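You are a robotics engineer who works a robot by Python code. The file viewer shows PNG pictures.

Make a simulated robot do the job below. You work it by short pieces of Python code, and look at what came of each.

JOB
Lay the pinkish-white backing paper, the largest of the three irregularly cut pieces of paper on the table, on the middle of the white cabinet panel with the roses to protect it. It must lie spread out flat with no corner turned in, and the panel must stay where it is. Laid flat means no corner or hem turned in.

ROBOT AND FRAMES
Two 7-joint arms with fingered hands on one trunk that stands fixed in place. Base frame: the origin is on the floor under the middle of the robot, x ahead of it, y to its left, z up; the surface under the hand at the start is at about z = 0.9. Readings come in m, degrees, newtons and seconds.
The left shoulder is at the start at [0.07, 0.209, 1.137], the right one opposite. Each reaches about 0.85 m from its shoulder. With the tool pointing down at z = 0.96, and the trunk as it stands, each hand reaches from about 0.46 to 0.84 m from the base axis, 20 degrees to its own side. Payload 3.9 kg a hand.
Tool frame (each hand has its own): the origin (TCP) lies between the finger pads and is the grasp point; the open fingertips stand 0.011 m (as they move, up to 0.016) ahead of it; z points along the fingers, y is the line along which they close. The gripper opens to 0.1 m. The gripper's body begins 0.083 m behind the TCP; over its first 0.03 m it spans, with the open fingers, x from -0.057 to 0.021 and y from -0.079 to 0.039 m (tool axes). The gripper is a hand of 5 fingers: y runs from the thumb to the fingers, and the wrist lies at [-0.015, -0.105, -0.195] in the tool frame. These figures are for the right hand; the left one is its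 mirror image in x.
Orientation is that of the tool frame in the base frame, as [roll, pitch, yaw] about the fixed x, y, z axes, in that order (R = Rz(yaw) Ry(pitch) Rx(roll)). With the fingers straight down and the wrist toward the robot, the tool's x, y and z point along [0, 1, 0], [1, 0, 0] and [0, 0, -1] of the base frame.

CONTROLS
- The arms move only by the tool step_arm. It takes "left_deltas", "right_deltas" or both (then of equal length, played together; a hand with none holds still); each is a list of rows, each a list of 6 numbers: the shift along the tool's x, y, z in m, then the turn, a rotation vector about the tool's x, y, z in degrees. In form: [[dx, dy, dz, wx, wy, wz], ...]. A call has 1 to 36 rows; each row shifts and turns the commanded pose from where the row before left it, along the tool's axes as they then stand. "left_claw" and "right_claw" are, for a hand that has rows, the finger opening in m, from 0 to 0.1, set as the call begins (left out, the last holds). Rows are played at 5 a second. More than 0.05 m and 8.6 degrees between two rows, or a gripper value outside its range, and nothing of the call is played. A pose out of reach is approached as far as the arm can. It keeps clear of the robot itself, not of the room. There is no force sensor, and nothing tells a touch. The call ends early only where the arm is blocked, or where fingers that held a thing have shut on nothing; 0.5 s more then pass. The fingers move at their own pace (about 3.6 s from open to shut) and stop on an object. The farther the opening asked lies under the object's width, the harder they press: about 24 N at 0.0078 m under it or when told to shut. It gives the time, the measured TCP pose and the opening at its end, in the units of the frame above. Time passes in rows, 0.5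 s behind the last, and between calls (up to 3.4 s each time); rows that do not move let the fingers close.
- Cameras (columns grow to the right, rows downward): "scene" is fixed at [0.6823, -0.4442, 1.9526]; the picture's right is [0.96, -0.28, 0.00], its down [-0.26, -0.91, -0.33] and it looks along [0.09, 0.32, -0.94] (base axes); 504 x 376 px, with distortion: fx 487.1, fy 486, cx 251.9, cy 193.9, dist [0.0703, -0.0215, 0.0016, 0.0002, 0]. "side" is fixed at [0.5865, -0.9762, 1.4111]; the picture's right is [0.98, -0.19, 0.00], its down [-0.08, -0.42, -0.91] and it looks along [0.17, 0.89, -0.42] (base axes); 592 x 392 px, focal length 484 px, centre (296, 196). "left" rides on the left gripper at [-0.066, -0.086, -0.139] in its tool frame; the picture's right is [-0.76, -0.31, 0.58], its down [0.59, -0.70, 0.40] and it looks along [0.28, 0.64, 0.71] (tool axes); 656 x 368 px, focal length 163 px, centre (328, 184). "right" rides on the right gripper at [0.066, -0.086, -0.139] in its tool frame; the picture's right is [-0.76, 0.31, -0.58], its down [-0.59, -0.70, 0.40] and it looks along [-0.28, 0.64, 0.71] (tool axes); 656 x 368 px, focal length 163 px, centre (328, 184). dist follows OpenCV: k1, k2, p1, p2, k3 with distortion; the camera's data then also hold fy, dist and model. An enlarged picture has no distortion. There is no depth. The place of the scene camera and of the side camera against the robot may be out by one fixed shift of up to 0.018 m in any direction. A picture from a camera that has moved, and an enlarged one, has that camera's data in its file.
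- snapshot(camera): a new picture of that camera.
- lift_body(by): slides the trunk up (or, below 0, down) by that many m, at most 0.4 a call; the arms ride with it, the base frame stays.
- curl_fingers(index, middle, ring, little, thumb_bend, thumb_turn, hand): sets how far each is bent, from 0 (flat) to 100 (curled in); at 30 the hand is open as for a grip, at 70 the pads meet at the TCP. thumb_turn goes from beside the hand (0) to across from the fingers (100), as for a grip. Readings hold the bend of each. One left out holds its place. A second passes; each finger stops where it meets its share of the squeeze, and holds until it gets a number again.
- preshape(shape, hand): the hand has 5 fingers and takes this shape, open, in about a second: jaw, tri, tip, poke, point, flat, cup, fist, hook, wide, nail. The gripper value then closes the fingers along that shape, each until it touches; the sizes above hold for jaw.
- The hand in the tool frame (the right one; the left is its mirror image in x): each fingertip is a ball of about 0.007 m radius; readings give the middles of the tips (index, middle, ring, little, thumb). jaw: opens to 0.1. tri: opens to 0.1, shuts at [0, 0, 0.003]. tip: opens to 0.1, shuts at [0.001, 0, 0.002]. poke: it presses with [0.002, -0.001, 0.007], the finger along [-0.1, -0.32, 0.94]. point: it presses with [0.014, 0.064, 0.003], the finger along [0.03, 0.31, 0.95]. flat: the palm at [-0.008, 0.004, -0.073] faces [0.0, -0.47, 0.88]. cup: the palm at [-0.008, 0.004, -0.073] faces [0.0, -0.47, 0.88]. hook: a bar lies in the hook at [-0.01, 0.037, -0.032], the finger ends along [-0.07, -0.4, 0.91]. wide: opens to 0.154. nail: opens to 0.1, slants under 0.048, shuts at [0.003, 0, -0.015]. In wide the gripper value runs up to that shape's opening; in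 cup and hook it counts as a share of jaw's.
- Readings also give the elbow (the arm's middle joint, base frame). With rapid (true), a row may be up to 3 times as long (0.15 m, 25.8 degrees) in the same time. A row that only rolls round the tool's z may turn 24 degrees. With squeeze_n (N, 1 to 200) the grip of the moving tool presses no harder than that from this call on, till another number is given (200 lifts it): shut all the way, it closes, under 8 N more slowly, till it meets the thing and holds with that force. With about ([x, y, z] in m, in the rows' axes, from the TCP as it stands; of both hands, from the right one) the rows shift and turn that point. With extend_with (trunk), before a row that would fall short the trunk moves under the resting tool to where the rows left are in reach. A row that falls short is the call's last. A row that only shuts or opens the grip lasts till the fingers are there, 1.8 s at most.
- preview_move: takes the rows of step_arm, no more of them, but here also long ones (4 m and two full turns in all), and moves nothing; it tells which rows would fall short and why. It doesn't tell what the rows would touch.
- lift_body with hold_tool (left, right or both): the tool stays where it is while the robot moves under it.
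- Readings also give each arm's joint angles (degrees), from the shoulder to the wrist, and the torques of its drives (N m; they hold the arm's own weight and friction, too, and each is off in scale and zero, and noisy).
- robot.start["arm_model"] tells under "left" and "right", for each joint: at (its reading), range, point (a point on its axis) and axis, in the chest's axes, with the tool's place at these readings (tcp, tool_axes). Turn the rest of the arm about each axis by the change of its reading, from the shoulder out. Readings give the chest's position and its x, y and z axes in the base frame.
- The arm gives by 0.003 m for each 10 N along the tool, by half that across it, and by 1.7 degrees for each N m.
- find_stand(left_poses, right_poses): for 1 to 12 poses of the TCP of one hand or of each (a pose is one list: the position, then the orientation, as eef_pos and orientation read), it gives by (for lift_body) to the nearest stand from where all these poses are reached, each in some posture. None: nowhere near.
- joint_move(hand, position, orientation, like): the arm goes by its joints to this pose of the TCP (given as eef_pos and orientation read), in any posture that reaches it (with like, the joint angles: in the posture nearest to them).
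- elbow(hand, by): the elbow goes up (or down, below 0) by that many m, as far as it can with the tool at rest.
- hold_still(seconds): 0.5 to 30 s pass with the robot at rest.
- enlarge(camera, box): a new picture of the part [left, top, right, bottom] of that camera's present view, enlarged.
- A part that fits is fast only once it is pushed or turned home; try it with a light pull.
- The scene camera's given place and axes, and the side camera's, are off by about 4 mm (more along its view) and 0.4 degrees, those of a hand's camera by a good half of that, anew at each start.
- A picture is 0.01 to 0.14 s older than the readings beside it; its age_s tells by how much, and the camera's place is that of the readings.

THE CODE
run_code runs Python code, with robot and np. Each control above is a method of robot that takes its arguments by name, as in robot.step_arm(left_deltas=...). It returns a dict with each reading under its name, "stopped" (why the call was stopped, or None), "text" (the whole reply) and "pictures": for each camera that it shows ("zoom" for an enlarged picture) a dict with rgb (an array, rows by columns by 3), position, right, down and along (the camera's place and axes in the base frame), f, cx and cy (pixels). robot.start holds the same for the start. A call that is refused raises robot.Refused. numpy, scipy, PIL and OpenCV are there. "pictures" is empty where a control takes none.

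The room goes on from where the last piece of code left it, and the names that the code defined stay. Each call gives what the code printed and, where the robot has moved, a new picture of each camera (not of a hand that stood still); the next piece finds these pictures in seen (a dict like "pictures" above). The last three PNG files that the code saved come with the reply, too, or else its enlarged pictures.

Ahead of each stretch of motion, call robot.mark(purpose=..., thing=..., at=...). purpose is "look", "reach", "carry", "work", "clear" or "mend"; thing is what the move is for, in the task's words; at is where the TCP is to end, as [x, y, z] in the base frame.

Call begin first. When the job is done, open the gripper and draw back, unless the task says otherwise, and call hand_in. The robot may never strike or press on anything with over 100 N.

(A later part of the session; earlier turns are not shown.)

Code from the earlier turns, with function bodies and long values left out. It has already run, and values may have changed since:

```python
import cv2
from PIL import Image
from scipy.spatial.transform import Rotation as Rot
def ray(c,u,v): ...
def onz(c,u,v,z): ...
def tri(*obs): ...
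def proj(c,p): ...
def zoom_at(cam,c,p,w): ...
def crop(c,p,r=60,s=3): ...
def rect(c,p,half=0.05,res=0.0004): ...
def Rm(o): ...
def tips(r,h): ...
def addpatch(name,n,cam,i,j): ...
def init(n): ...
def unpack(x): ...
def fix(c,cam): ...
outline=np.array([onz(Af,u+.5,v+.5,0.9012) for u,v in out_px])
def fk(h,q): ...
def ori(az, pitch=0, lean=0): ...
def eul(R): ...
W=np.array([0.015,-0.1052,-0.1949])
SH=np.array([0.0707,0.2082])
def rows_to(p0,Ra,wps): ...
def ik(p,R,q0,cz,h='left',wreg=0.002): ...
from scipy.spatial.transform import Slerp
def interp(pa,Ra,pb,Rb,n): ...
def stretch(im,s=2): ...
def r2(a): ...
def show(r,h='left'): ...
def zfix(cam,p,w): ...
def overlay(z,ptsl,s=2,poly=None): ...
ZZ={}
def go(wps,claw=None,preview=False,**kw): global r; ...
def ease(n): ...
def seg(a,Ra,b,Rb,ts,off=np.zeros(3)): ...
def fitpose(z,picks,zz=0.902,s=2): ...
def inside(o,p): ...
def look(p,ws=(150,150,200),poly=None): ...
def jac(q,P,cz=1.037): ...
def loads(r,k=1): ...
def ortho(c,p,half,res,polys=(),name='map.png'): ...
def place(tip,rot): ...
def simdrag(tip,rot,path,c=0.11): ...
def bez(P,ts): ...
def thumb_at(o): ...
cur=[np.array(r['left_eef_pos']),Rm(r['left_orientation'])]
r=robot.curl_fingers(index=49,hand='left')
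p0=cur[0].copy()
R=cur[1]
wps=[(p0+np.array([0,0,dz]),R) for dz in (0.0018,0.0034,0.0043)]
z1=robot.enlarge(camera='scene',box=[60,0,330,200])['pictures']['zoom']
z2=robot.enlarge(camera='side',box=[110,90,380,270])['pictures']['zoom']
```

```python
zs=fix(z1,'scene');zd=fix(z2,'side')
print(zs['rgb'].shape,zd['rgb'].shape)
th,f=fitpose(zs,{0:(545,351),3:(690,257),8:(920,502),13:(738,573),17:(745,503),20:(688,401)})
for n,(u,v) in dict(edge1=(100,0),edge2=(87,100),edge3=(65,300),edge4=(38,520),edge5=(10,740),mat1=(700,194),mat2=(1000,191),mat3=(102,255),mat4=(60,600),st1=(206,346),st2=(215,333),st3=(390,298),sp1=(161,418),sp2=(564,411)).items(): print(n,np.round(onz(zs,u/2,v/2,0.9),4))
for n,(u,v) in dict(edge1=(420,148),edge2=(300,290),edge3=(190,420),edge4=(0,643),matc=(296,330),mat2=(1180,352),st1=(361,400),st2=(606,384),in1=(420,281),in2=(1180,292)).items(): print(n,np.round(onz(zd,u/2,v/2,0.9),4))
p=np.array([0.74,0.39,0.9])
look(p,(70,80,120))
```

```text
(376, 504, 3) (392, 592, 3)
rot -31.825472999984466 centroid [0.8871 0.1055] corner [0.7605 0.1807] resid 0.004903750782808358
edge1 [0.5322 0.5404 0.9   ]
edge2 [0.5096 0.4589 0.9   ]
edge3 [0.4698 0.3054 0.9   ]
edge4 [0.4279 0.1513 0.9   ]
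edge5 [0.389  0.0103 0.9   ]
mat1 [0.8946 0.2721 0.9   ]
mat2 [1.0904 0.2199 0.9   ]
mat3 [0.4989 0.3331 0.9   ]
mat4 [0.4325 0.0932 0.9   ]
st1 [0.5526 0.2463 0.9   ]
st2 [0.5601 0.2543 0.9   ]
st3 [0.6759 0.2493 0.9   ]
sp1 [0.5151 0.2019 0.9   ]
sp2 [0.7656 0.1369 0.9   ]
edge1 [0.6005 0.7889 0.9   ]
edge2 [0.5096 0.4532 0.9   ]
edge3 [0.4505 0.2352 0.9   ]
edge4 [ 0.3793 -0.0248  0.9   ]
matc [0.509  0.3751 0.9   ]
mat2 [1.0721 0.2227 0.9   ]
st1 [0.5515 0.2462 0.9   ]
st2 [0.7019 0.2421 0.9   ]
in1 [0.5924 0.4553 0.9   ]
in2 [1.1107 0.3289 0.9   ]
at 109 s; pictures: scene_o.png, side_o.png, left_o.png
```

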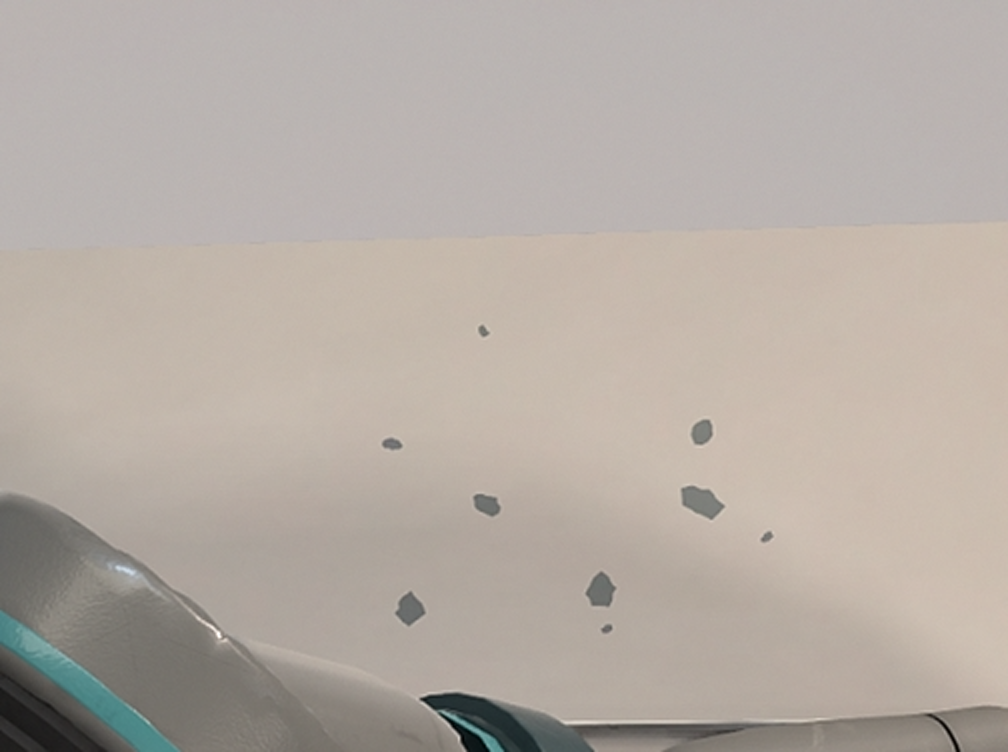

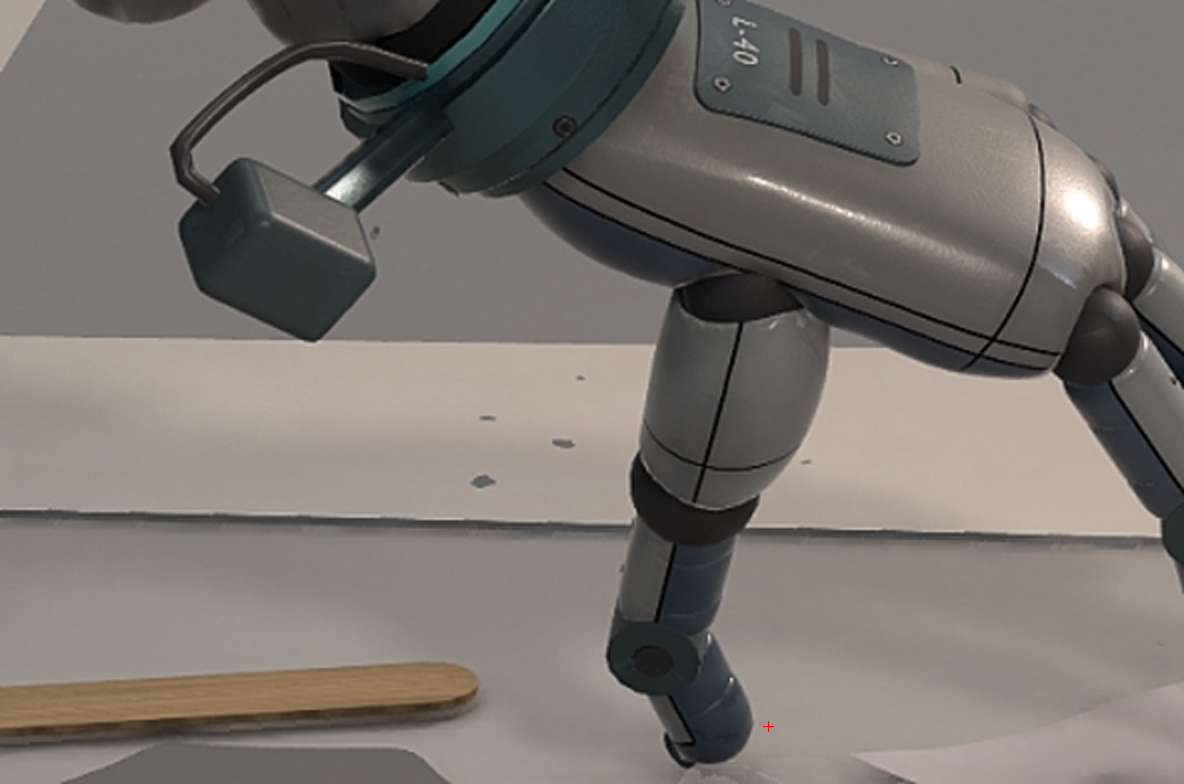

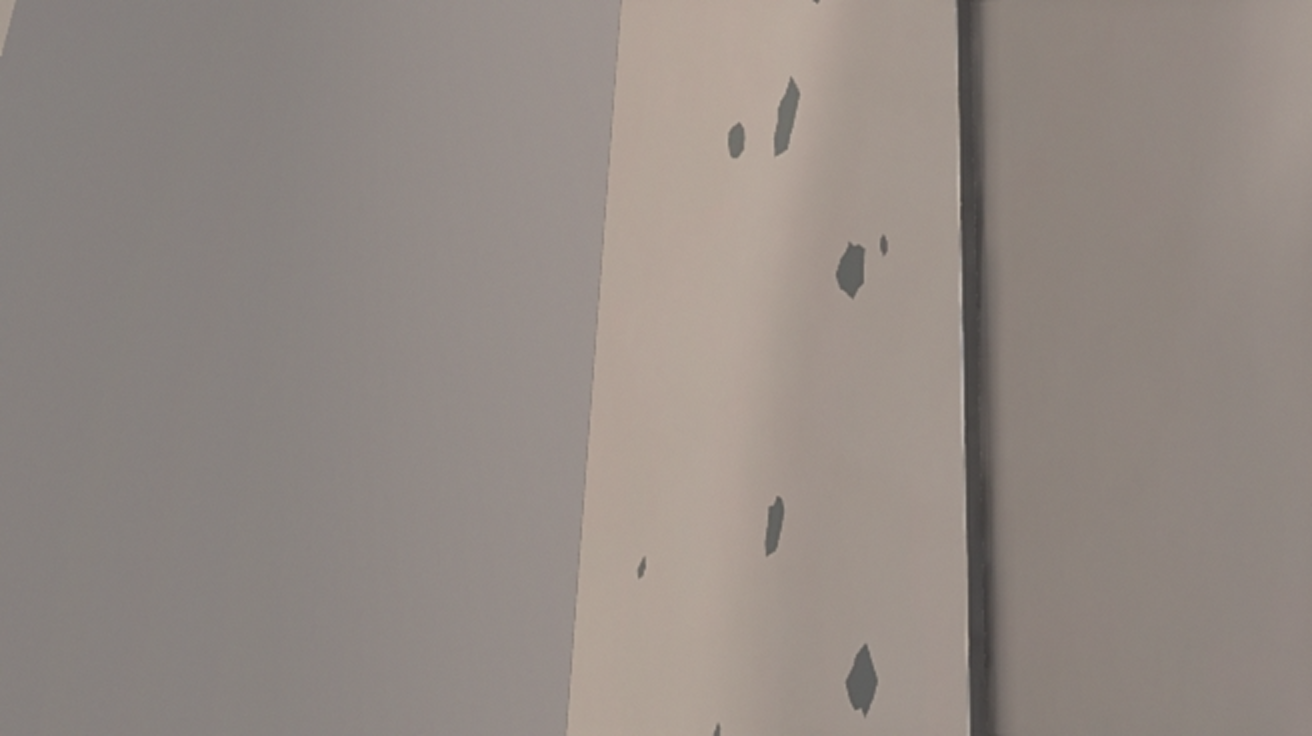

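```python
S,D,L=ZZ['scene'],ZZ['side'],ZZ['left']
for s,d,l in [((410,608),(483,482),(862,681)),((486,504),(563,443),(774,526)),((483,331),(580,378),(641,568))]:
    o=[(S,s[0]/2,s[1]/2),(D,d[0]/2,d[1]/2),(L,l[0]/2,l[1]/2)]
    print(tri(*o),tri(o[0],o[1])[0],tri(o[0],o[2])[0],tri(o[1],o[2])[0])
print('mat edge from left cam',onz(L,958/2,100/2,.9),onz(L,968/2,700/2,.9),onz(L,980/2,100/2,.9))
print('mat edge from side',onz(D,300/2,517/2,.9),onz(D,300/2,526/2,.9),onz(D,1000/2,531/2,.9))
print('mat edge from scene',onz(S,650/2,721/2,.9))
print('inlay left',onz(L,620/2,10/2,.9),onz(L,568/2,720/2,.9),'side',onz(D,100/2,337/2,.9),onz(D,880/2,347/2,.9),'scene',onz(S,20/2,249/2,.9),onz(S,990/2,222/2,.9))
look(np.array([0.50,0.39,0.9]),(90,90,200))
```

```text
(array([0.7147, 0.3456, 0.8991]), [0.0008, 0.0009, 0.0017]) [0.714  0.346  0.8992] [0.7152 0.3463 0.8982] [0.7132 0.331  0.9054]
(array([0.7325, 0.3629, 0.8994]), [0.0009, 0.0008, 0.0017]) [0.7318 0.3634 0.8996] [0.733  0.3637 0.8984] [0.7302 0.3467 0.9062]
(array([0.7402, 0.3992, 0.8993]), [0.0008, 0.0009, 0.0017]) [0.7395 0.3995 0.8998] [0.7407 0.4    0.8983] [0.7372 0.3792 0.9071]
mat edge from left cam [0.7534 0.3095 0.9   ] [0.7086 0.3219 0.9   ] [0.7514 0.305  0.9   ]
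mat edge from side [0.6768 0.3322 0.9   ] [0.6764 0.3275 0.9   ] [0.8093 0.2982 0.9   ]
mat edge from scene [0.7492 0.3113 0.9   ]
inlay left [0.8052 0.3999 0.9   ] [0.7336 0.4172 0.9   ] side [0.6444 0.4428 0.9   ] [0.8024 0.405  0.9   ] scene [0.6636 0.4389 0.9   ] [0.8325 0.3978 0.9   ]
at 109 s; pictures: scene_o.png, side_o.png, left_o.png
```

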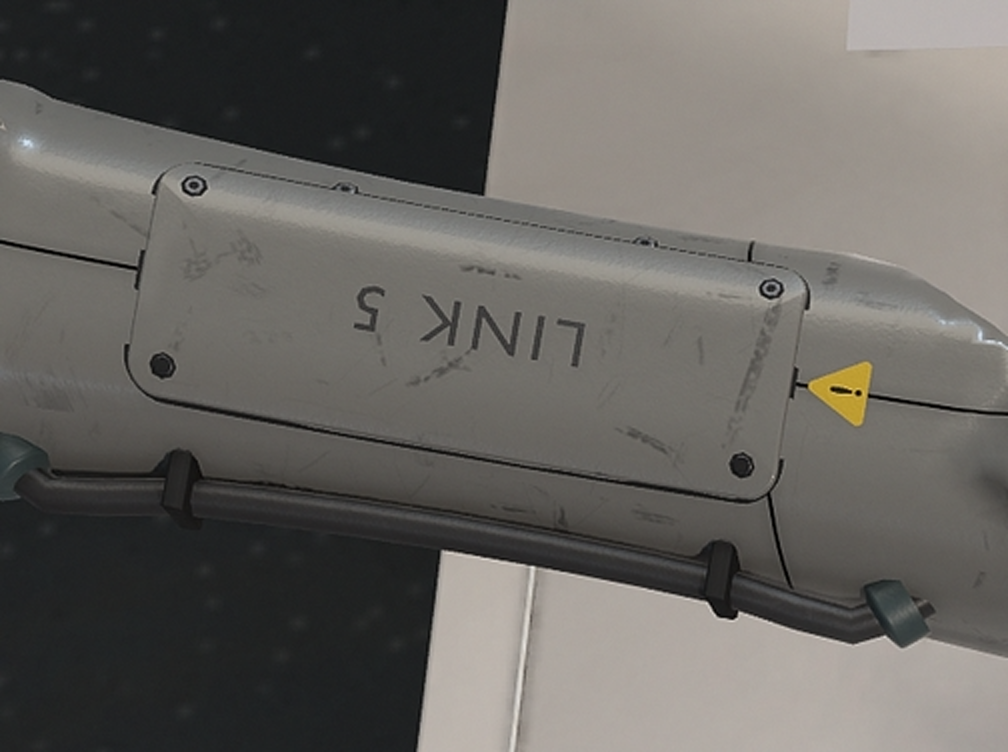

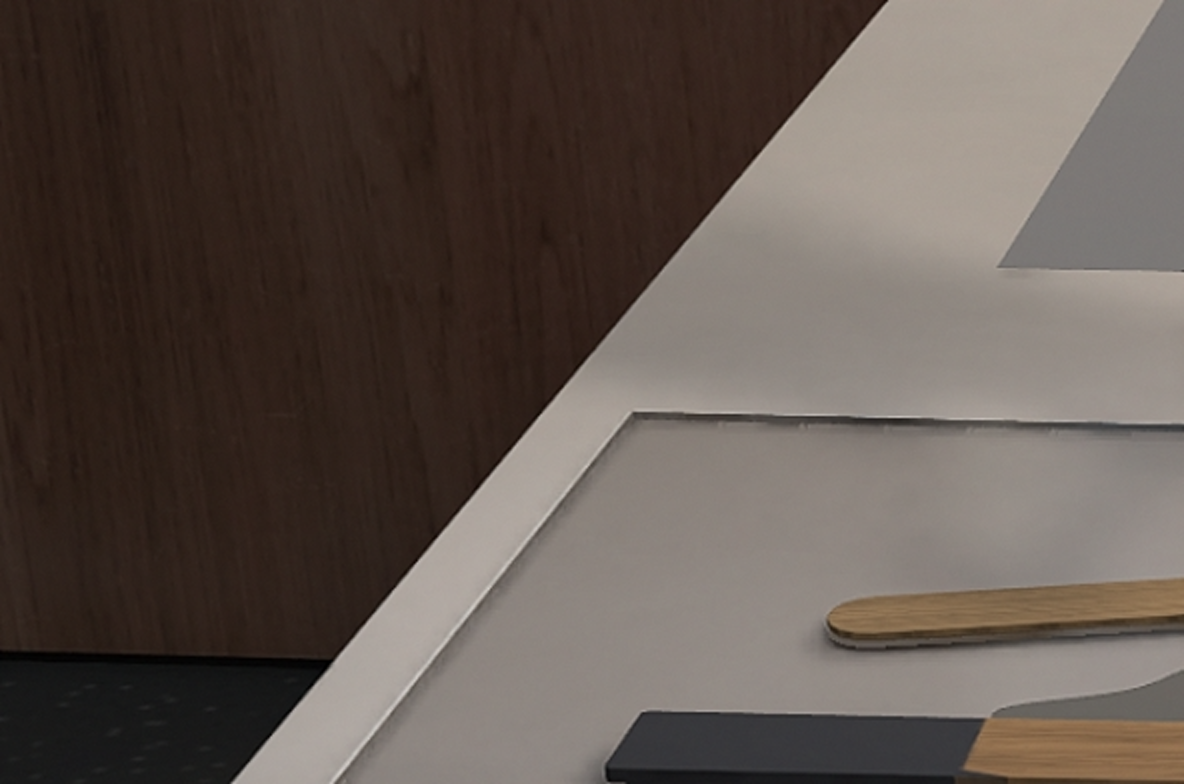

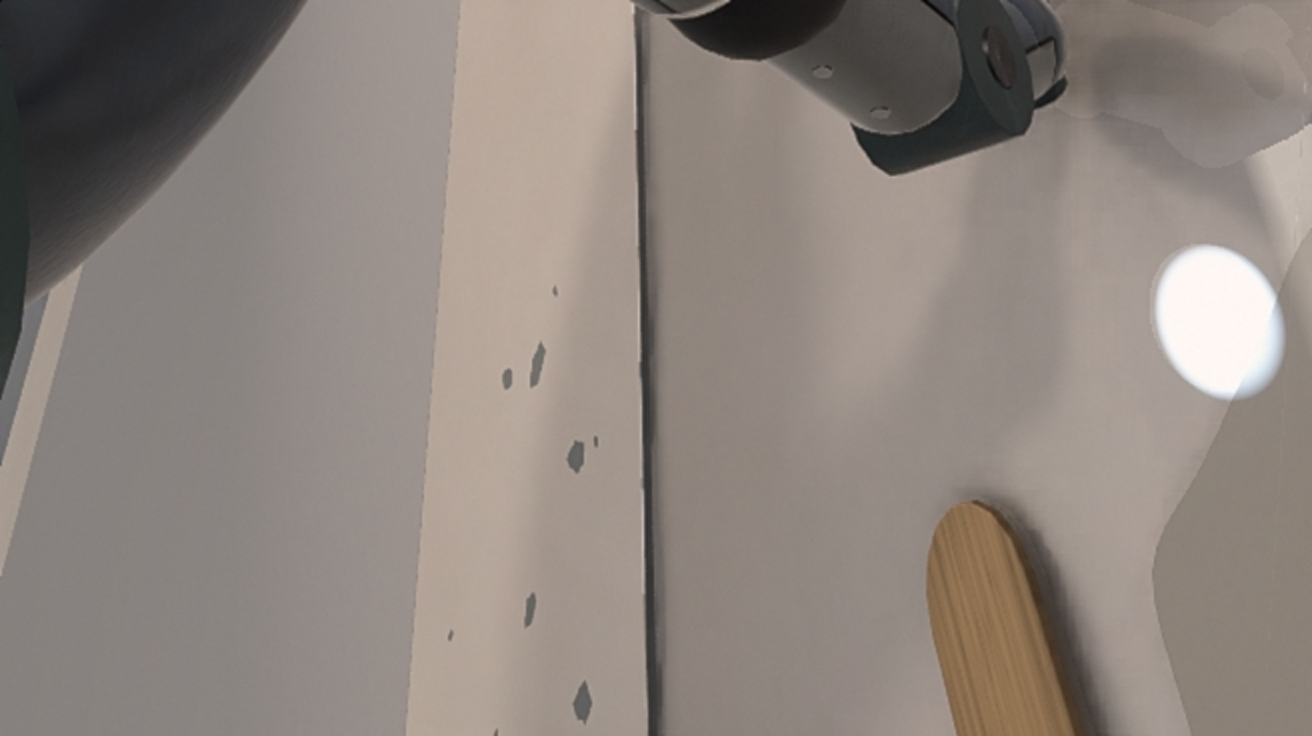

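```python
am=robot.start['arm_model']['left'];print(am)
from scipy.optimize import minimize
E0=np.array([0.4698,0.3054]);nE=np.array([np.cos(np.radians(-14.9)),np.sin(np.radians(-14.9))]);tE=np.array([-nE[1],nE[0]])
obst=np.array([[0.702,0.242],[0.695,0.248],[0.676,0.25],[0.64,0.252],[0.6,0.254],[0.56,0.256],[0.7656,0.137],[0.757,0.11],[0.695,0.19],[0.67,0.225]])
tip0=f(outline[0,:2]);rot0=th
def bz(P,n=40):
    t=np.linspace(0,1,n)[:,None];return (1-t)**3*P[0]+3*(1-t)**2*t*P[1]+3*(1-t)*t*t*P[2]+t**3*P[3]
def pl2(tp,ro): return (outline[:,:2]-outline[0,:2])@r2(ro).T+tp
def clear(tp,ro):
    c=(pl2(tp,ro)*1000).astype(np.float32);return min(-cv2.pointPolygonTest(c,(float(o[0]*1000),float(o[1]*1000)),True) for o in obst)/1000
def ev(g,x,v=False):
    end=E0+nE*0.014+tE*x[4];P=bz(np.array([g,x[:2],x[2:4],end]));Ln=np.linalg.norm(np.diff(P,axis=0),axis=1).sum();cost=Ln
    for c in (0.065,0.095):
        res=simdrag(tip0,rot0,P,c);cl=min(clear(*a) for a in res[::2]+res[-1:]);cost+=20*max(0,0.018-cl)
        if v: print(' c',c,'clear',round(cl,3),'rot',round(res[-1][1],1),'over',np.round(-(pl2(*res[-1])[:4]-E0)@nE,3))
    if v: print(' len',Ln,np.round(x,3),'end',end)
    return cost
for g in [(0.875,0.165),(0.875,0.18),(0.865,0.16),(0.835,0.175)]:
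    g=np.array(g);o=minimize(lambda x:ev(g,x),[0.87,0.4,0.7,0.46,0.15],method='Nelder-Mead',options=dict(maxfev=400));print(g);ev(g,o.x,True)
```

```text
{'at': [143.96, 35.31, 58.7, 88.77, 86.55, 78.56, -162.83], 'range': [[-66.0, 170.0], [-23.0, 147.0], [-147.0, 147.0], [2.0, 144.0], [-164.0, 164.0], [-164.0, 164.0], [-172.0, 172.0]], 'point': [[0.07, 0.1395, 0.0], [0.07, 0.2087, 0.0], [0.1115, 0.2587, 0.057], [0.2294, 0.3546, 0.1929], [0.3209, 0.2984, 0.224], [0.486, 0.1415, 0.2487], [0.5189, 0.1371, 0.2048]], 'axis': [[0.0, -1.0, 0.0], [-0.8086, 0.0, 0.5884], [-0.4802, -0.5779, -0.6599], [0.5142, 0.424, -0.7455], [-0.7208, 0.6847, -0.1077], [0.0144, 0.8328, 0.5534], [-0.5965, 0.0803, 0.7986]], 'slides': [False, False, False, False, False, False, False], 'tcp': [0.5883, 0.1126, 0.0538], 'tool_axes': [[0.1335, 0.9911, 0.0001], [0.9911, -0.1335, 0.0], [0.0, 0.0001, -1.0]]}
[0.875 0.165]
 c 0.065 clear 0.019 rot 23.6 over [0.039 0.041 0.046 0.04 ]
 c 0.095 clear 0.018 rot 13.8 over [0.056 0.052 0.05  0.035]
 len 0.49167341603649745 [0.755 0.429 0.716 0.424 0.169] end [0.5268 0.4653]
[0.875 0.18 ]
 c 0.065 clear 0.018 rot 24.6 over [0.023 0.026 0.031 0.026]
 c 0.095 clear 0.018 rot 16.8 over [0.038 0.036 0.036 0.024]
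 len 0.47536735826679294 [0.765 0.418 0.666 0.436 0.17 ] end [0.5271 0.4663]
[0.865 0.16 ]
 c 0.065 clear 0.018 rot 14.3 over [0.055 0.051 0.05  0.035]
 c 0.095 clear 0.018 rot 4.6 over [0.068 0.059 0.05  0.027]
 len 0.5020788377586167 [0.798 0.429 0.716 0.43  0.172] end [0.5276 0.4683]
[0.835 0.175]
 c 0.065 clear 0.018 rot 7.3 over [ 0.034  0.027  0.02  -0.   ]
 c 0.095 clear 0.018 rot -0.1 over [ 0.041  0.03   0.018 -0.009]
 len 0.5286981373275967 [0.946 0.399 0.714 0.443 0.151] end [0.5221 0.4476]
at 109 s; pictures: none, as the robot has not moved
```

```python
tp=np.array([-0.0138,0.0618,-0.0037])
def chain(poses,q,cz=1.037,n=8):
    a,Ra=cur[0],cur[1]
    for b,Rb in poses:
        worst=0
        for p,R in seg(a,Ra,b,Rb,np.arange(1,n+1)/n):
            q,e,pts=ik(p,R,q,cz,wreg=0.02);worst=max(worst,e)
        print(np.round(b,3),np.round(q),round(worst,2),'elbow',np.round(pts[3],3),'w5',np.round(pts[5],3),'w6',np.round(pts[6],3),'d',round(np.linalg.norm((b+Rb@W)[:2]-SH),3));a,Ra=b,Rb
def byidx(p,R): return (np.array(p)-R@tp,R)
q0=np.array(r['left_joint angles'])
for azg in (-15,0):
    poses=[byidx((0.875,0.165,0.907),ori(-6,5,10)),byidx((0.73,0.40,0.907),ori(azg/2,5,8)),byidx((0.527,0.465,0.907),ori(azg,5,5)),(np.array([0.44,0.48,0.91]),ori(azg,45,0)),(np.array([0.492,0.465,0.895]),ori(azg,55,0)),(np.array([0.58,0.42,1.12]),ori(azg,45,0)),(np.array([0.72,0.0,1.12]),ori(azg,45,0)),(np.array([0.75,-0.2,1.08]),ori(azg-3,45,0)),(np.array([0.67,-0.18,0.93]),ori(azg-3,40,0))]
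    chain(poses,q0)
    print(robot.preview_move(left_deltas=rows_to(cur[0],cur[1],poses))['text'])
```

```text
[0.815 0.186 0.9  ] [101.   8.  59.  23. -60. -56.  24.] 0.01 elbow [0.357 0.224 1.077] w5 [0.692 0.179 1.085] w6 [0.73  0.183 1.045] d 0.622
[0.671 0.422 0.9  ] [124.  61.  50.  77. -70. -50.  17.] 0.01 elbow [0.212 0.45  1.109] w5 [0.549 0.426 1.085] w6 [0.586 0.427 1.045] d 0.525
[0.471 0.494 0.899] [137. 109.  61. 106. -69. -80.   5.] 0.0 elbow [0.034 0.489 0.977] w5 [0.353 0.524 1.085] w6 [0.39  0.518 1.044] d 0.424
[0.44 0.48 0.91] [151. 146.  59. 116. -59. -63. -30.] 0.0 elbow [-0.025  0.391  0.833] w5 [0.239 0.55  0.974] w6 [0.292 0.535 0.966] d 0.38
[0.492 0.465 0.895] [157. 147.  47. 110. -56. -51. -47.] 0.0 elbow [0.    0.383 0.817] w5 [0.283 0.537 0.921] w6 [0.336 0.522 0.923] d 0.391
[0.58 0.42 1.12] [158.  97.  51. 102. -67. -44.   0.] 0.0 elbow [0.084 0.497 1.019] w5 [0.379 0.489 1.184] w6 [0.432 0.475 1.176] d 0.417
[0.72 0.   1.12] [ 126.   28.   66.   88. -128.  -44.   95.] 0.02 elbow [0.293 0.321 1.185] w5 [0.519 0.069 1.184] w6 [0.572 0.055 1.176] d 0.469
[ 0.75 -0.2   1.08] [ 114.   -9.   69.   49. -125.  -42.   93.] 0.0 elbow [0.332 0.136 1.139] w5 [ 0.553 -0.12   1.144] w6 [ 0.605 -0.137  1.136] d 0.583
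[ 0.67 -0.18  0.93] [ 107.    3.   66.   81. -140.  -60.  121.] 0.0 elbow [0.35  0.194 1.112] w5 [ 0.479 -0.102  1.012] w6 [ 0.53  -0.119  0.999] d 0.513
every row is in reach
left fingertips at the last pose, as now bent (base frame): [[0.706, -0.196, 0.962], [0.716, -0.181, 0.964], [0.722, -0.166, 0.968], [0.709, -0.145, 0.979], [0.632, -0.164, 0.892]]
[0.815 0.186 0.9  ] [101.   8.  59.  23. -60. -56.  24.] 0.01 elbow [0.357 0.224 1.077] w5 [0.692 0.179 1.085] w6 [0.73  0.183 1.045] d 0.622
[0.669 0.414 0.9  ] [129.  59.  43.  80. -77. -50.  33.] 0.01 elbow [0.214 0.445 1.124] w5 [0.547 0.402 1.085] w6 [0.584 0.408 1.045] d 0.514
[0.466 0.479 0.899] [143. 113.  57. 115. -84. -85.  29.] 0.0 elbow [0.031 0.484 0.957] w5 [0.344 0.477 1.085] w6 [0.381 0.481 1.044] d 0.383
[0.44 0.48 0.91] [138. 147.  60. 127. -84. -40. -16.] 0.01 elbow [-0.071  0.387  0.858] w5 [0.228 0.495 0.974] w6 [0.282 0.495 0.966] d 0.327
[0.492 0.465 0.895] [146. 147.  46. 122. -85. -24. -32.] 0.0 elbow [-0.04   0.383  0.834] w5 [0.272 0.48  0.921] w6 [0.327 0.48  0.923] d 0.338
[0.58 0.42 1.12] [ 169.   99.   42.  112. -101.  -50.   36.] 0.02 elbow [0.087 0.496 1.005] w5 [0.368 0.435 1.184] w6 [0.422 0.435 1.176] d 0.374
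[0.72 0.   1.12] [ 133.   17.   58.   86. -118.  -61.  112.] 0.01 elbow [0.288 0.269 1.219] w5 [0.508 0.015 1.183] w6 [0.562 0.015 1.176] d 0.478
[ 0.75 -0.2   1.08] [ 114.  -22.   62.   35. -112.  -57.   99.] 0.01 elbow [0.311 0.076 1.129] w5 [ 0.539 -0.174  1.144] w6 [ 0.593 -0.177  1.136] d 0.604
[ 0.67 -0.18  0.93] [ 115.  -11.   56.   74. -119.  -73.  133.] 0.01 elbow [0.328 0.127 1.141] w5 [ 0.465 -0.154  1.012] w6 [ 0.519 -0.157  0.999] d 0.536
every row is in reach
left fingertips at the last pose, as now bent (base frame): [[0.71, -0.186, 0.962], [0.716, -0.169, 0.964], [0.717, -0.153, 0.968], [0.699, -0.136, 0.979], [0.629, -0.175, 0.892]]
at 109 s; pictures: scene, side
```

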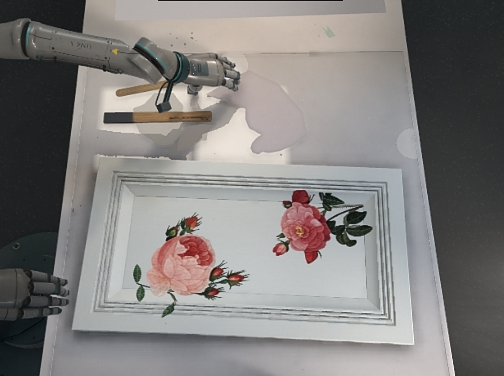

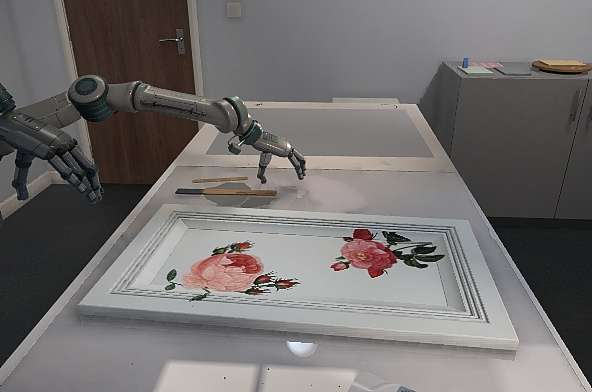

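```python
g=np.array([0.875,0.165]);RA=ori(-6,5,10);pA=np.array([*g,0.907])-RA@tp
robot.mark(purpose='mend',thing='backing paper (new hold, to slide it to the table edge)',at=[float(a) for a in pA])
p0=cur[0].copy();up=pA+[0,0,0.036];ts=ease(5)
P=bez([p0,p0+[0,0,0.022],up],ts);sl=Slerp([0,1],Rot.from_matrix([cur[1],RA]))
if go([(p,sl(t).as_matrix()) for p,t in zip(P,ts)]):
    r=robot.preshape(shape='point',hand='left');show(r)
    look(np.array([0.84,0.17,0.925]),(110,90,260))
```

```text
cmd [0.8154 0.1856 0.9364] [174.9 -10.   84.9]
t 111.0 stopped None
eef_pos [0.8145, 0.1891, 0.9345]
orientation [175.0, -9.6, 84.8]
opening 0.0972
bend [31.0, 31.0, 28.0, 31.0, 32.0, 98.0]
fingertips [[-0.0058, 0.0557, 0.0008], [0.011, 0.0568, 0.003], [0.0271, 0.0593, -0.0007], [0.0433, 0.0532, -0.0201], [0.0004, -0.0569, 0.0028]]
joint angles [100.9, 3.6, 61.5, 12.6, -54.9, -62.3, 18.7]
joint torques [19.99, 0.36, 1.4, -3.62, -0.22, 0.69, 0.11]
elbow [0.3577, 0.2014, 1.0776]
chest [0.0004, -0.0, 1.0354]
[[0.8692 0.1777 0.9375]
 [0.8721 0.1944 0.9383]
 [0.8756 0.2094 0.9448]
 [0.869  0.2229 0.966 ]
 [0.7584 0.1959 0.9269]]
t 112.6 stopped None
eef_pos [0.8147, 0.1896, 0.9348]
orientation [174.9, -9.8, 85.0]
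opening 0.0
bend [25.0, 95.0, 97.0, 94.0, 95.0, 61.0]
fingertips [[-0.0143, 0.0637, -0.0042], [0.0104, -0.0171, -0.0362], [0.0238, -0.0207, -0.0452], [0.0363, -0.0178, -0.0451], [-0.0185, 0.0314, -0.0225]]
joint angles [100.9, 3.7, 61.4, 12.7, -55.0, -62.2, 18.8]
joint torques [19.72, 0.14, 1.67, -3.79, -0.1, 0.57, 0.08]
elbow [0.3577, 0.2014, 1.0776]
chest [0.0004, 0.0002, 1.0355]
[[0.8762 0.1684 0.9421]
 [0.7949 0.1957 0.9706]
 [0.7916 0.2078 0.9814]
 [0.7955 0.2198 0.9837]
 [0.8419 0.1646 0.9565]]
at 113 s; pictures: scene, left, side, scene_o.png, side_o.png, left_o.png
```

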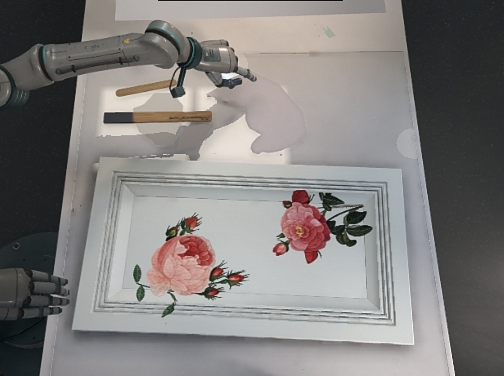

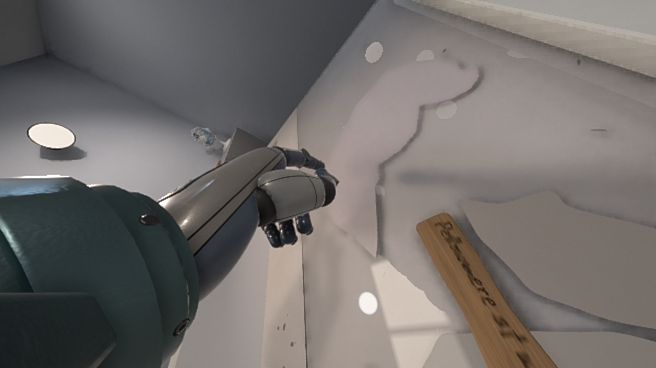

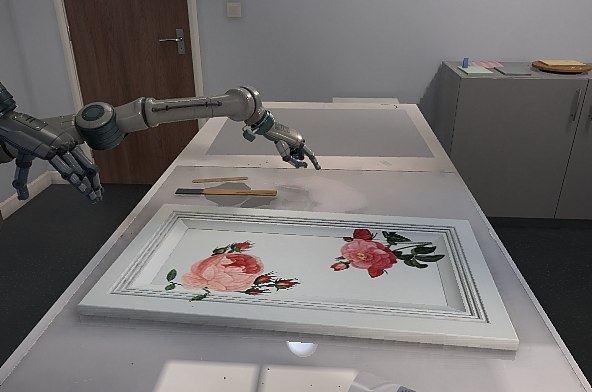

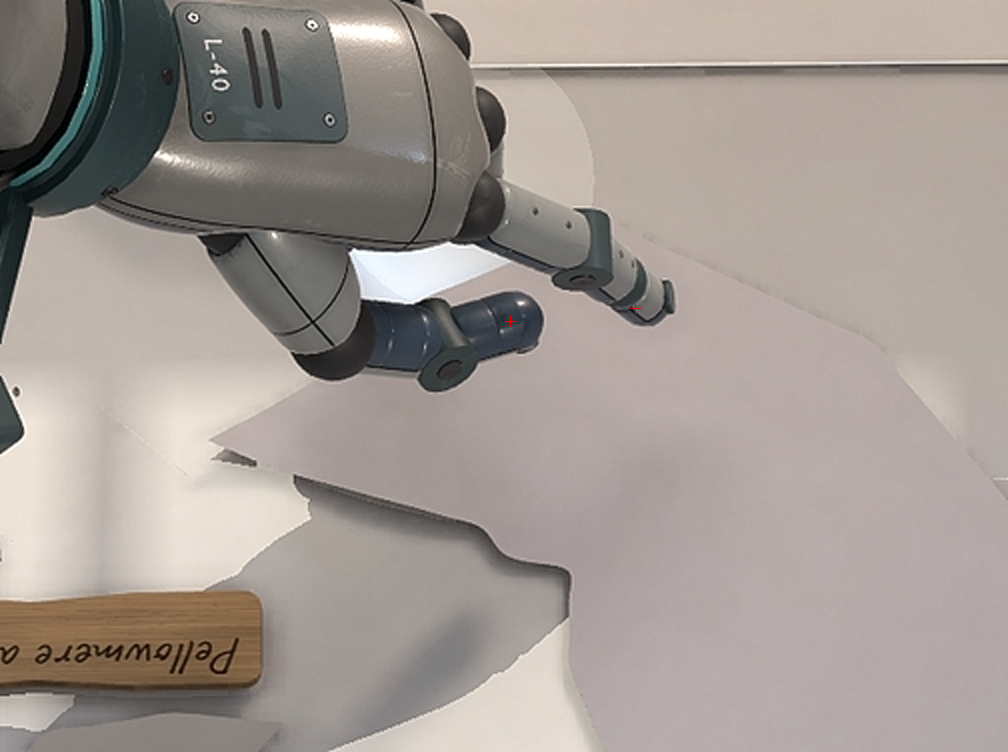

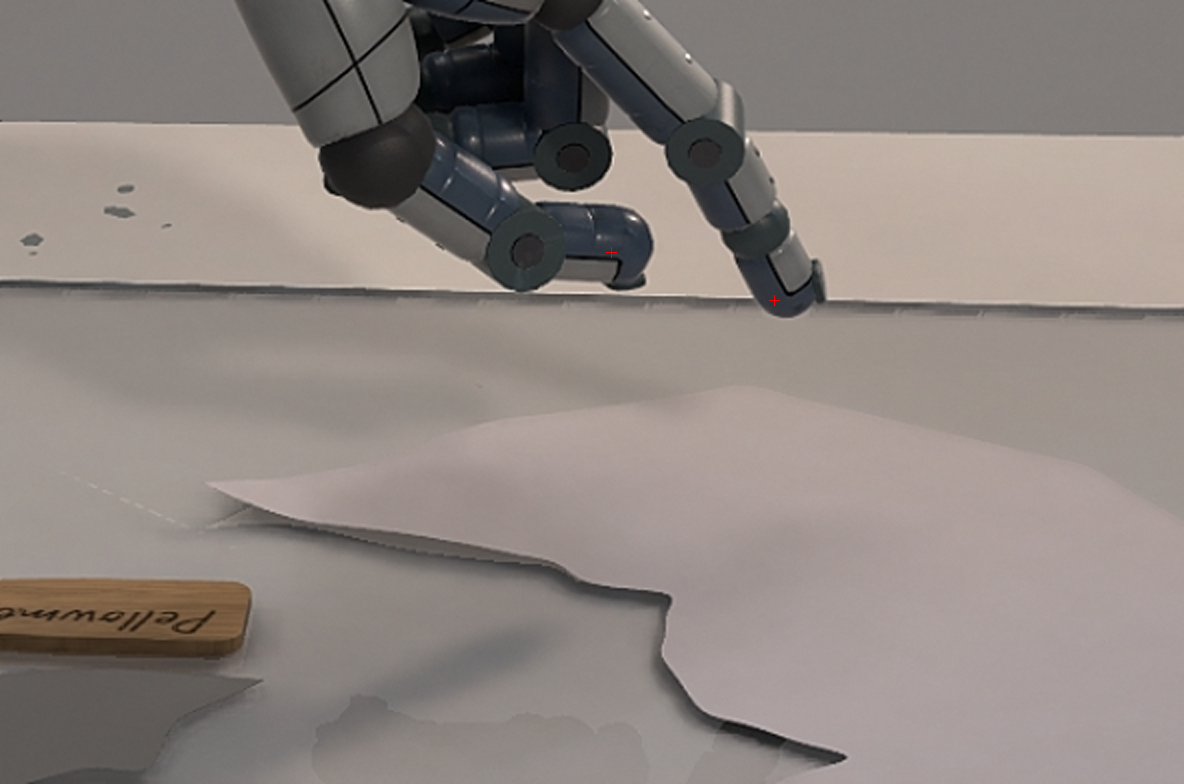

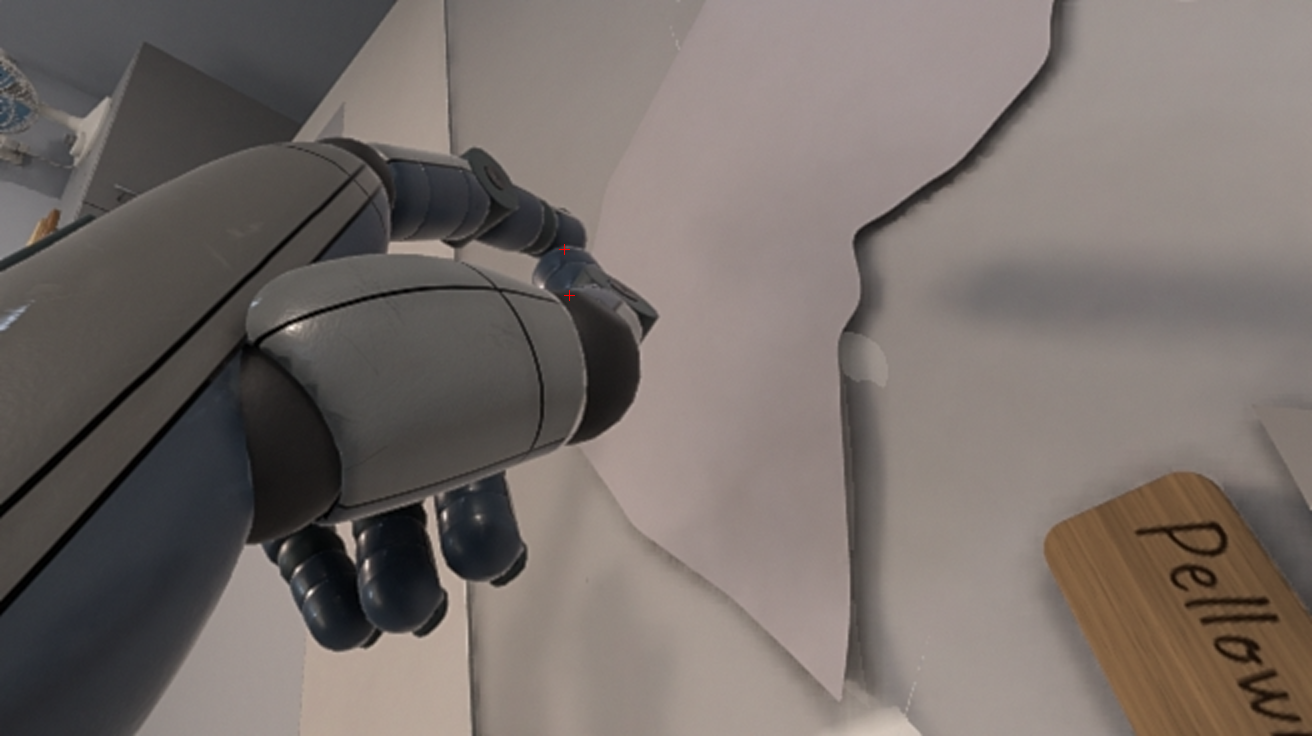

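```python
c3=tri((ZZ['scene'],648/2,304/2),(ZZ['side'],789/2,290/2))
print(c3,'tool',Rm(r['left_orientation']).T@(c3[0]-np.array(r['left_eef_pos'])))
tp=np.array([-0.0140,0.0650,-0.0050])
zi=0.9068
ctrl=np.array([g,[0.77,0.43],[0.72,0.425],E0+nE*0.014+tE*0.172])
PP=bz(ctrl,400);sL=np.r_[0,np.cumsum(np.linalg.norm(np.diff(PP,axis=0),axis=1))]
def at_s(s): return np.array([np.interp(s,sL,PP[:,0]),np.interp(s,sL,PP[:,1]),zi])
def R_s(s):
    k=s/sL[-1];return ori(-6-6*k,5-4*min(1,k*3),10-8*min(1,k*2))
pa=at_s(0)-R_s(0)@tp
wps=seg(cur[0],cur[1],pa,R_s(0),ease(5))+[(pa,R_s(0))]
go(wps)
s1=0.22
robot.mark(purpose='work',thing='backing paper (slide it to the table edge)',at=[float(a) for a in at_s(sL[-1])-R_s(sL[-1])@tp])
ss=s1*ease(14)
if r['stopped'] is None: go([(at_s(s)-R_s(s)@tp,R_s(s)) for s in ss])
res=simdrag(tip0,rot0,[at_s(s)[:2] for s in np.linspace(0,s1,30)],0.08)[-1];print(res)
look(at_s(s1)+[0.0,-0.04,0],(190,160,0),poly=np.c_[pl2(*res),np.full(len(outline),0.902)])
```

```text
(array([0.879 , 0.1674, 0.9445]), [0.0002, 0.0002]) tool [-0.0147  0.0669 -0.0065]
cmd [0.8124 0.1863 0.8987] [174.9 -10.   84.9]
t 114.3 stopped None
eef_pos [0.8112, 0.1887, 0.8992]
orientation [174.7, -9.7, 85.0]
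opening 0.0
bend [25.0, 100.0, 100.0, 100.0, 100.0, 87.0]
fingertips [[-0.014, 0.0635, -0.0047], [0.01, -0.0186, -0.0449], [0.0226, -0.0221, -0.0508], [0.0343, -0.0189, -0.0553], [-0.0168, 0.0303, -0.0233]]
joint angles [102.6, 10.0, 56.1, 27.6, -59.2, -54.6, 25.9]
joint torques [17.81, 0.58, 2.72, -3.44, -0.16, 0.36, 0.05]
elbow [0.3557, 0.2351, 1.0784]
chest [-0.0006, 0.0002, 1.036]
[[0.8724 0.1677 0.9072]
 [0.7888 0.1933 0.9433]
 [0.7858 0.2051 0.9509]
 [0.7895 0.2155 0.9575]
 [0.8373 0.1654 0.922 ]]
cmd [0.7126 0.3838 0.9014] [179.   -2.9  81.4]
t 117.6 stopped None
eef_pos [0.7124, 0.3867, 0.9003]
orientation [178.7, -3.0, 81.5]
opening 0.0932
bend [26.0, 100.0, 100.0, 100.0, 100.0, 87.0]
fingertips [[-0.014, 0.0635, -0.0047], [0.01, -0.0186, -0.0449], [0.0226, -0.0221, -0.0508], [0.0343, -0.0189, -0.0553], [-0.0168, 0.0303, -0.0233]]
joint angles [112.4, 49.5, 59.9, 59.2, -56.7, -56.5, 11.2]
joint torques [14.73, -2.93, 6.16, -2.07, -0.12, 0.41, 0.1]
elbow [0.2653, 0.4111, 1.1036]
chest [0.0004, -0.0001, 1.038]
[[0.773  0.3632 0.9057]
 [0.6941 0.3972 0.9452]
 [0.6924 0.4099 0.9517]
 [0.6971 0.4207 0.9569]
 [0.7392 0.3645 0.9234]]
(array([0.6596, 0.3495]), np.float64(-18.816634010036665))
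at 118 s; pictures: scene, left, side, scene_o.png, side_o.png
```

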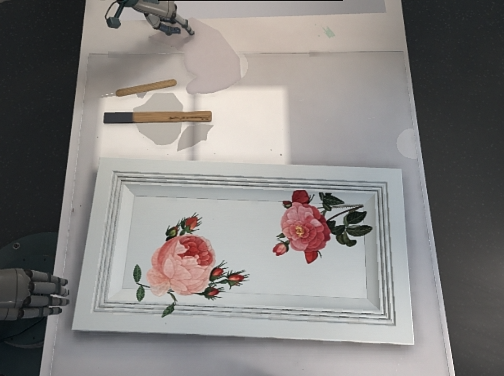

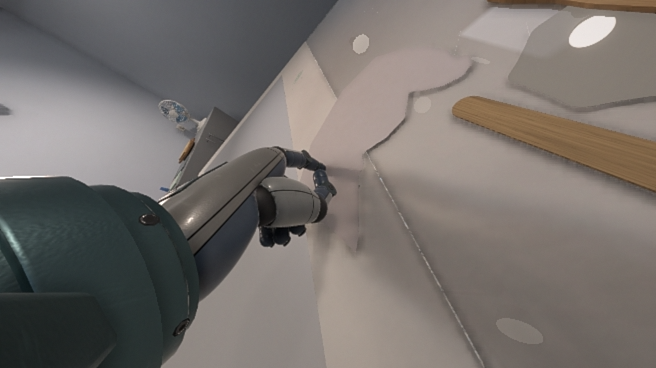

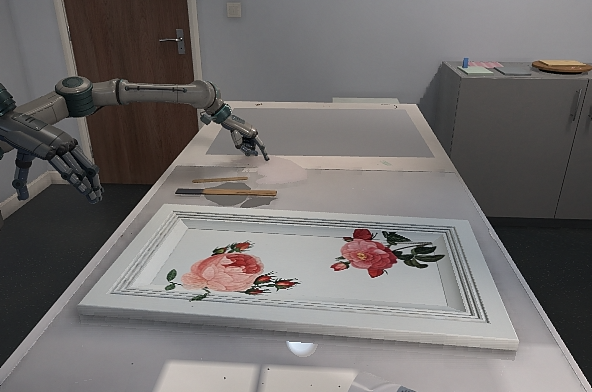

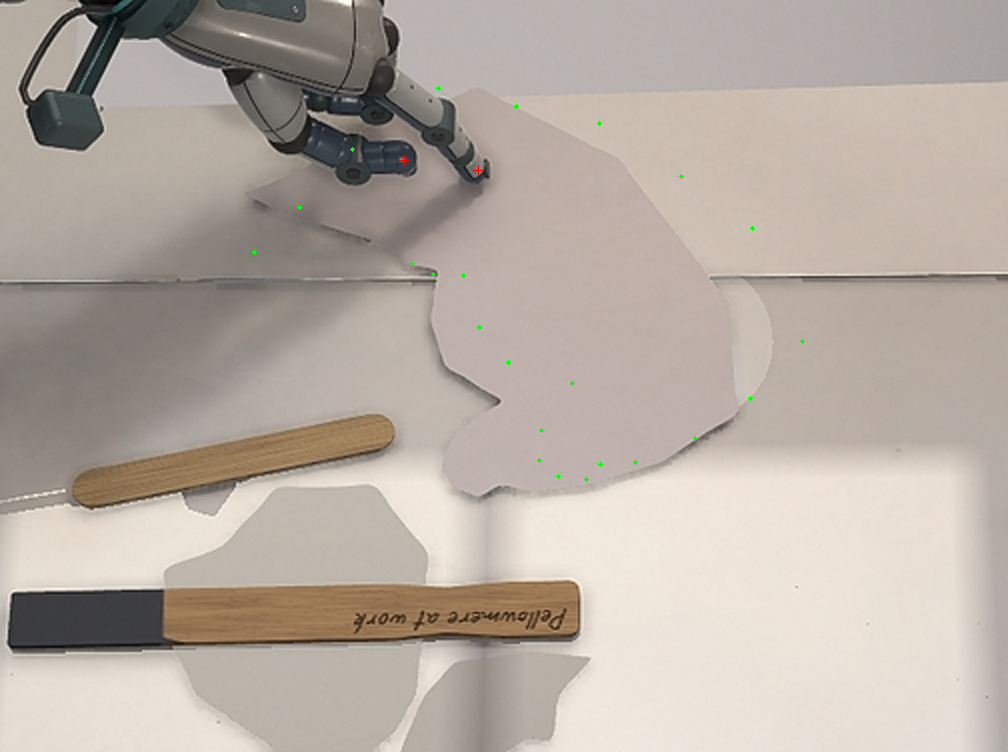

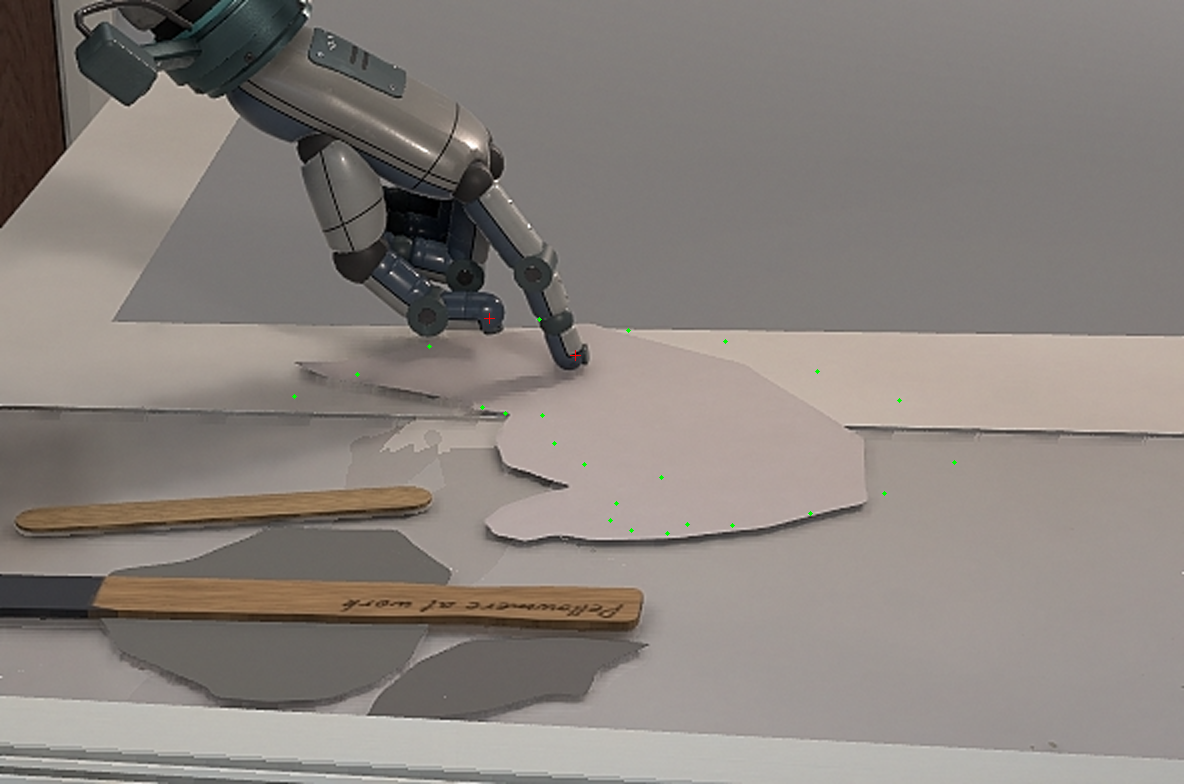

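```python
th,f=fitpose(ZZ['scene'],{0:(246,194),3:(478,88),8:(737,412),13:(481,497),17:(498,402),20:(437,272)})
tip0=f(outline[0,:2]);rot0=th
g1=(cur[0]+cur[1]@tp)[:2];gl=(g1+[0,0.002]-tip0)@r2(rot0);print(g1,'on paper',gl+outline[0,:2])
az0=-6-6*s1/sL[-1];ln0=10-8*min(1,s1/sL[-1]*2)
ctrl=np.array([g1,g1+[-0.06,0.07],[0.63,0.45],E0+nE*0.018+tE*0.18])
PP=bz(ctrl,400);sL=np.r_[0,np.cumsum(np.linalg.norm(np.diff(PP,axis=0),axis=1))];print(sL[-1])
dA=44
def az_s(s): k=min(1,s/(0.85*sL[-1]));return dA*(1-(1-k)**1.6)
def R_s(s): return ori(az0+az_s(s),1,ln0)
ss=np.linspace(0,sL[-1],25)
rig=[(at_s(s)[:2]-r2(rot0+az_s(s))@gl,rot0+az_s(s)) for s in ss]
print('rigid',[round(clear(*a),3) for a in rig],rig[-1],np.round(-(pl2(*rig[-1])[:4]-E0)@nE,3))
fr=simdrag(tip0,rot0,[at_s(s)[:2] for s in ss],0.085);print('free',[round(clear(*a),3) for a in fr],fr[-1])
poses=[(at_s(s)-R_s(s)@tp,R_s(s)) for s in (0.1,0.2,sL[-1])]+[(np.array([0.44,0.48,0.93]),ori(-10,45,0)),(np.array([0.492,0.465,0.895]),ori(-18,55,0)),(np.array([0.58,0.42,1.12]),ori(-18,45,0))]
chain(poses,np.array(r['left_joint angles']))
print(robot.preview_move(left_deltas=rows_to(cur[0],cur[1],poses))['text'])
```

```text
rot -35.56681362558152 centroid [0.7841 0.2979] corner [0.6627 0.3813] resid 0.003474320616195292
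[0.7747 0.3599] on paper [1.0202 0.1405]
0.27185061433951674
rigid [0.028, 0.03, 0.028, 0.025, 0.023, 0.02, 0.018, 0.018, 0.02, 0.021, 0.023, 0.025, 0.027, 0.03, 0.034, 0.04, 0.044, 0.047, 0.052, 0.057, 0.059, 0.061, 0.064, 0.067, 0.068] (array([0.4395, 0.4109]), np.float64(8.433186374418483)) [0.056 0.05  0.044 0.024]
free [0.026, 0.02, 0.014, 0.009, 0.003, 0.002, 0.002, 0.005, 0.005, 0.009, 0.013, 0.017, 0.023, 0.028, 0.032, 0.037, 0.042, 0.048, 0.051, 0.055, 0.06, 0.065, 0.07, 0.073] (array([0.4409, 0.4082]), np.float64(10.928479588947457))
[0.63  0.415 0.901] [131.  64.  45.  88. -82. -66.  61.] 0.0 elbow [0.195 0.457 1.119] w5 [0.525 0.387 1.095] w6 [0.557 0.4   1.052] d 0.488
[0.541 0.432 0.901] [144.  80.  41. 108. -89. -89.  87.] 0.0 elbow [0.129 0.489 1.079] w5 [0.448 0.377 1.095] w6 [0.475 0.397 1.052] d 0.413
[0.472 0.449 0.901] [ 148.  100.   46.  120.  -90. -105.   88.] 0.0 elbow [0.073 0.496 1.003] w5 [0.381 0.39  1.095] w6 [0.407 0.412 1.052] d 0.359
[0.44 0.48 0.93] [152. 147.  61. 120. -68. -61. -21.] 0.01 elbow [-0.024  0.387  0.83 ] w5 [0.234 0.532 0.994] w6 [0.287 0.522 0.986] d 0.362
[0.492 0.465 0.895] [160. 147.  47. 108. -53. -57. -47.] 0.0 elbow [0.012 0.383 0.814] w5 [0.287 0.547 0.921] w6 [0.34  0.53  0.923] d 0.402
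[0.58 0.42 1.12] [164.  97.  45.  99. -60. -46.  -6.] 0.0 elbow [0.087 0.497 1.019] w5 [0.383 0.5   1.184] w6 [0.435 0.483 1.176] d 0.427
every row is in reach
left fingertips at the last pose, as now bent (base frame): [[0.615, 0.397, 1.166], [0.54, 0.446, 1.137], [0.539, 0.461, 1.138], [0.541, 0.471, 1.144], [0.579, 0.406, 1.157]]
at 118 s; pictures: scene, side
```

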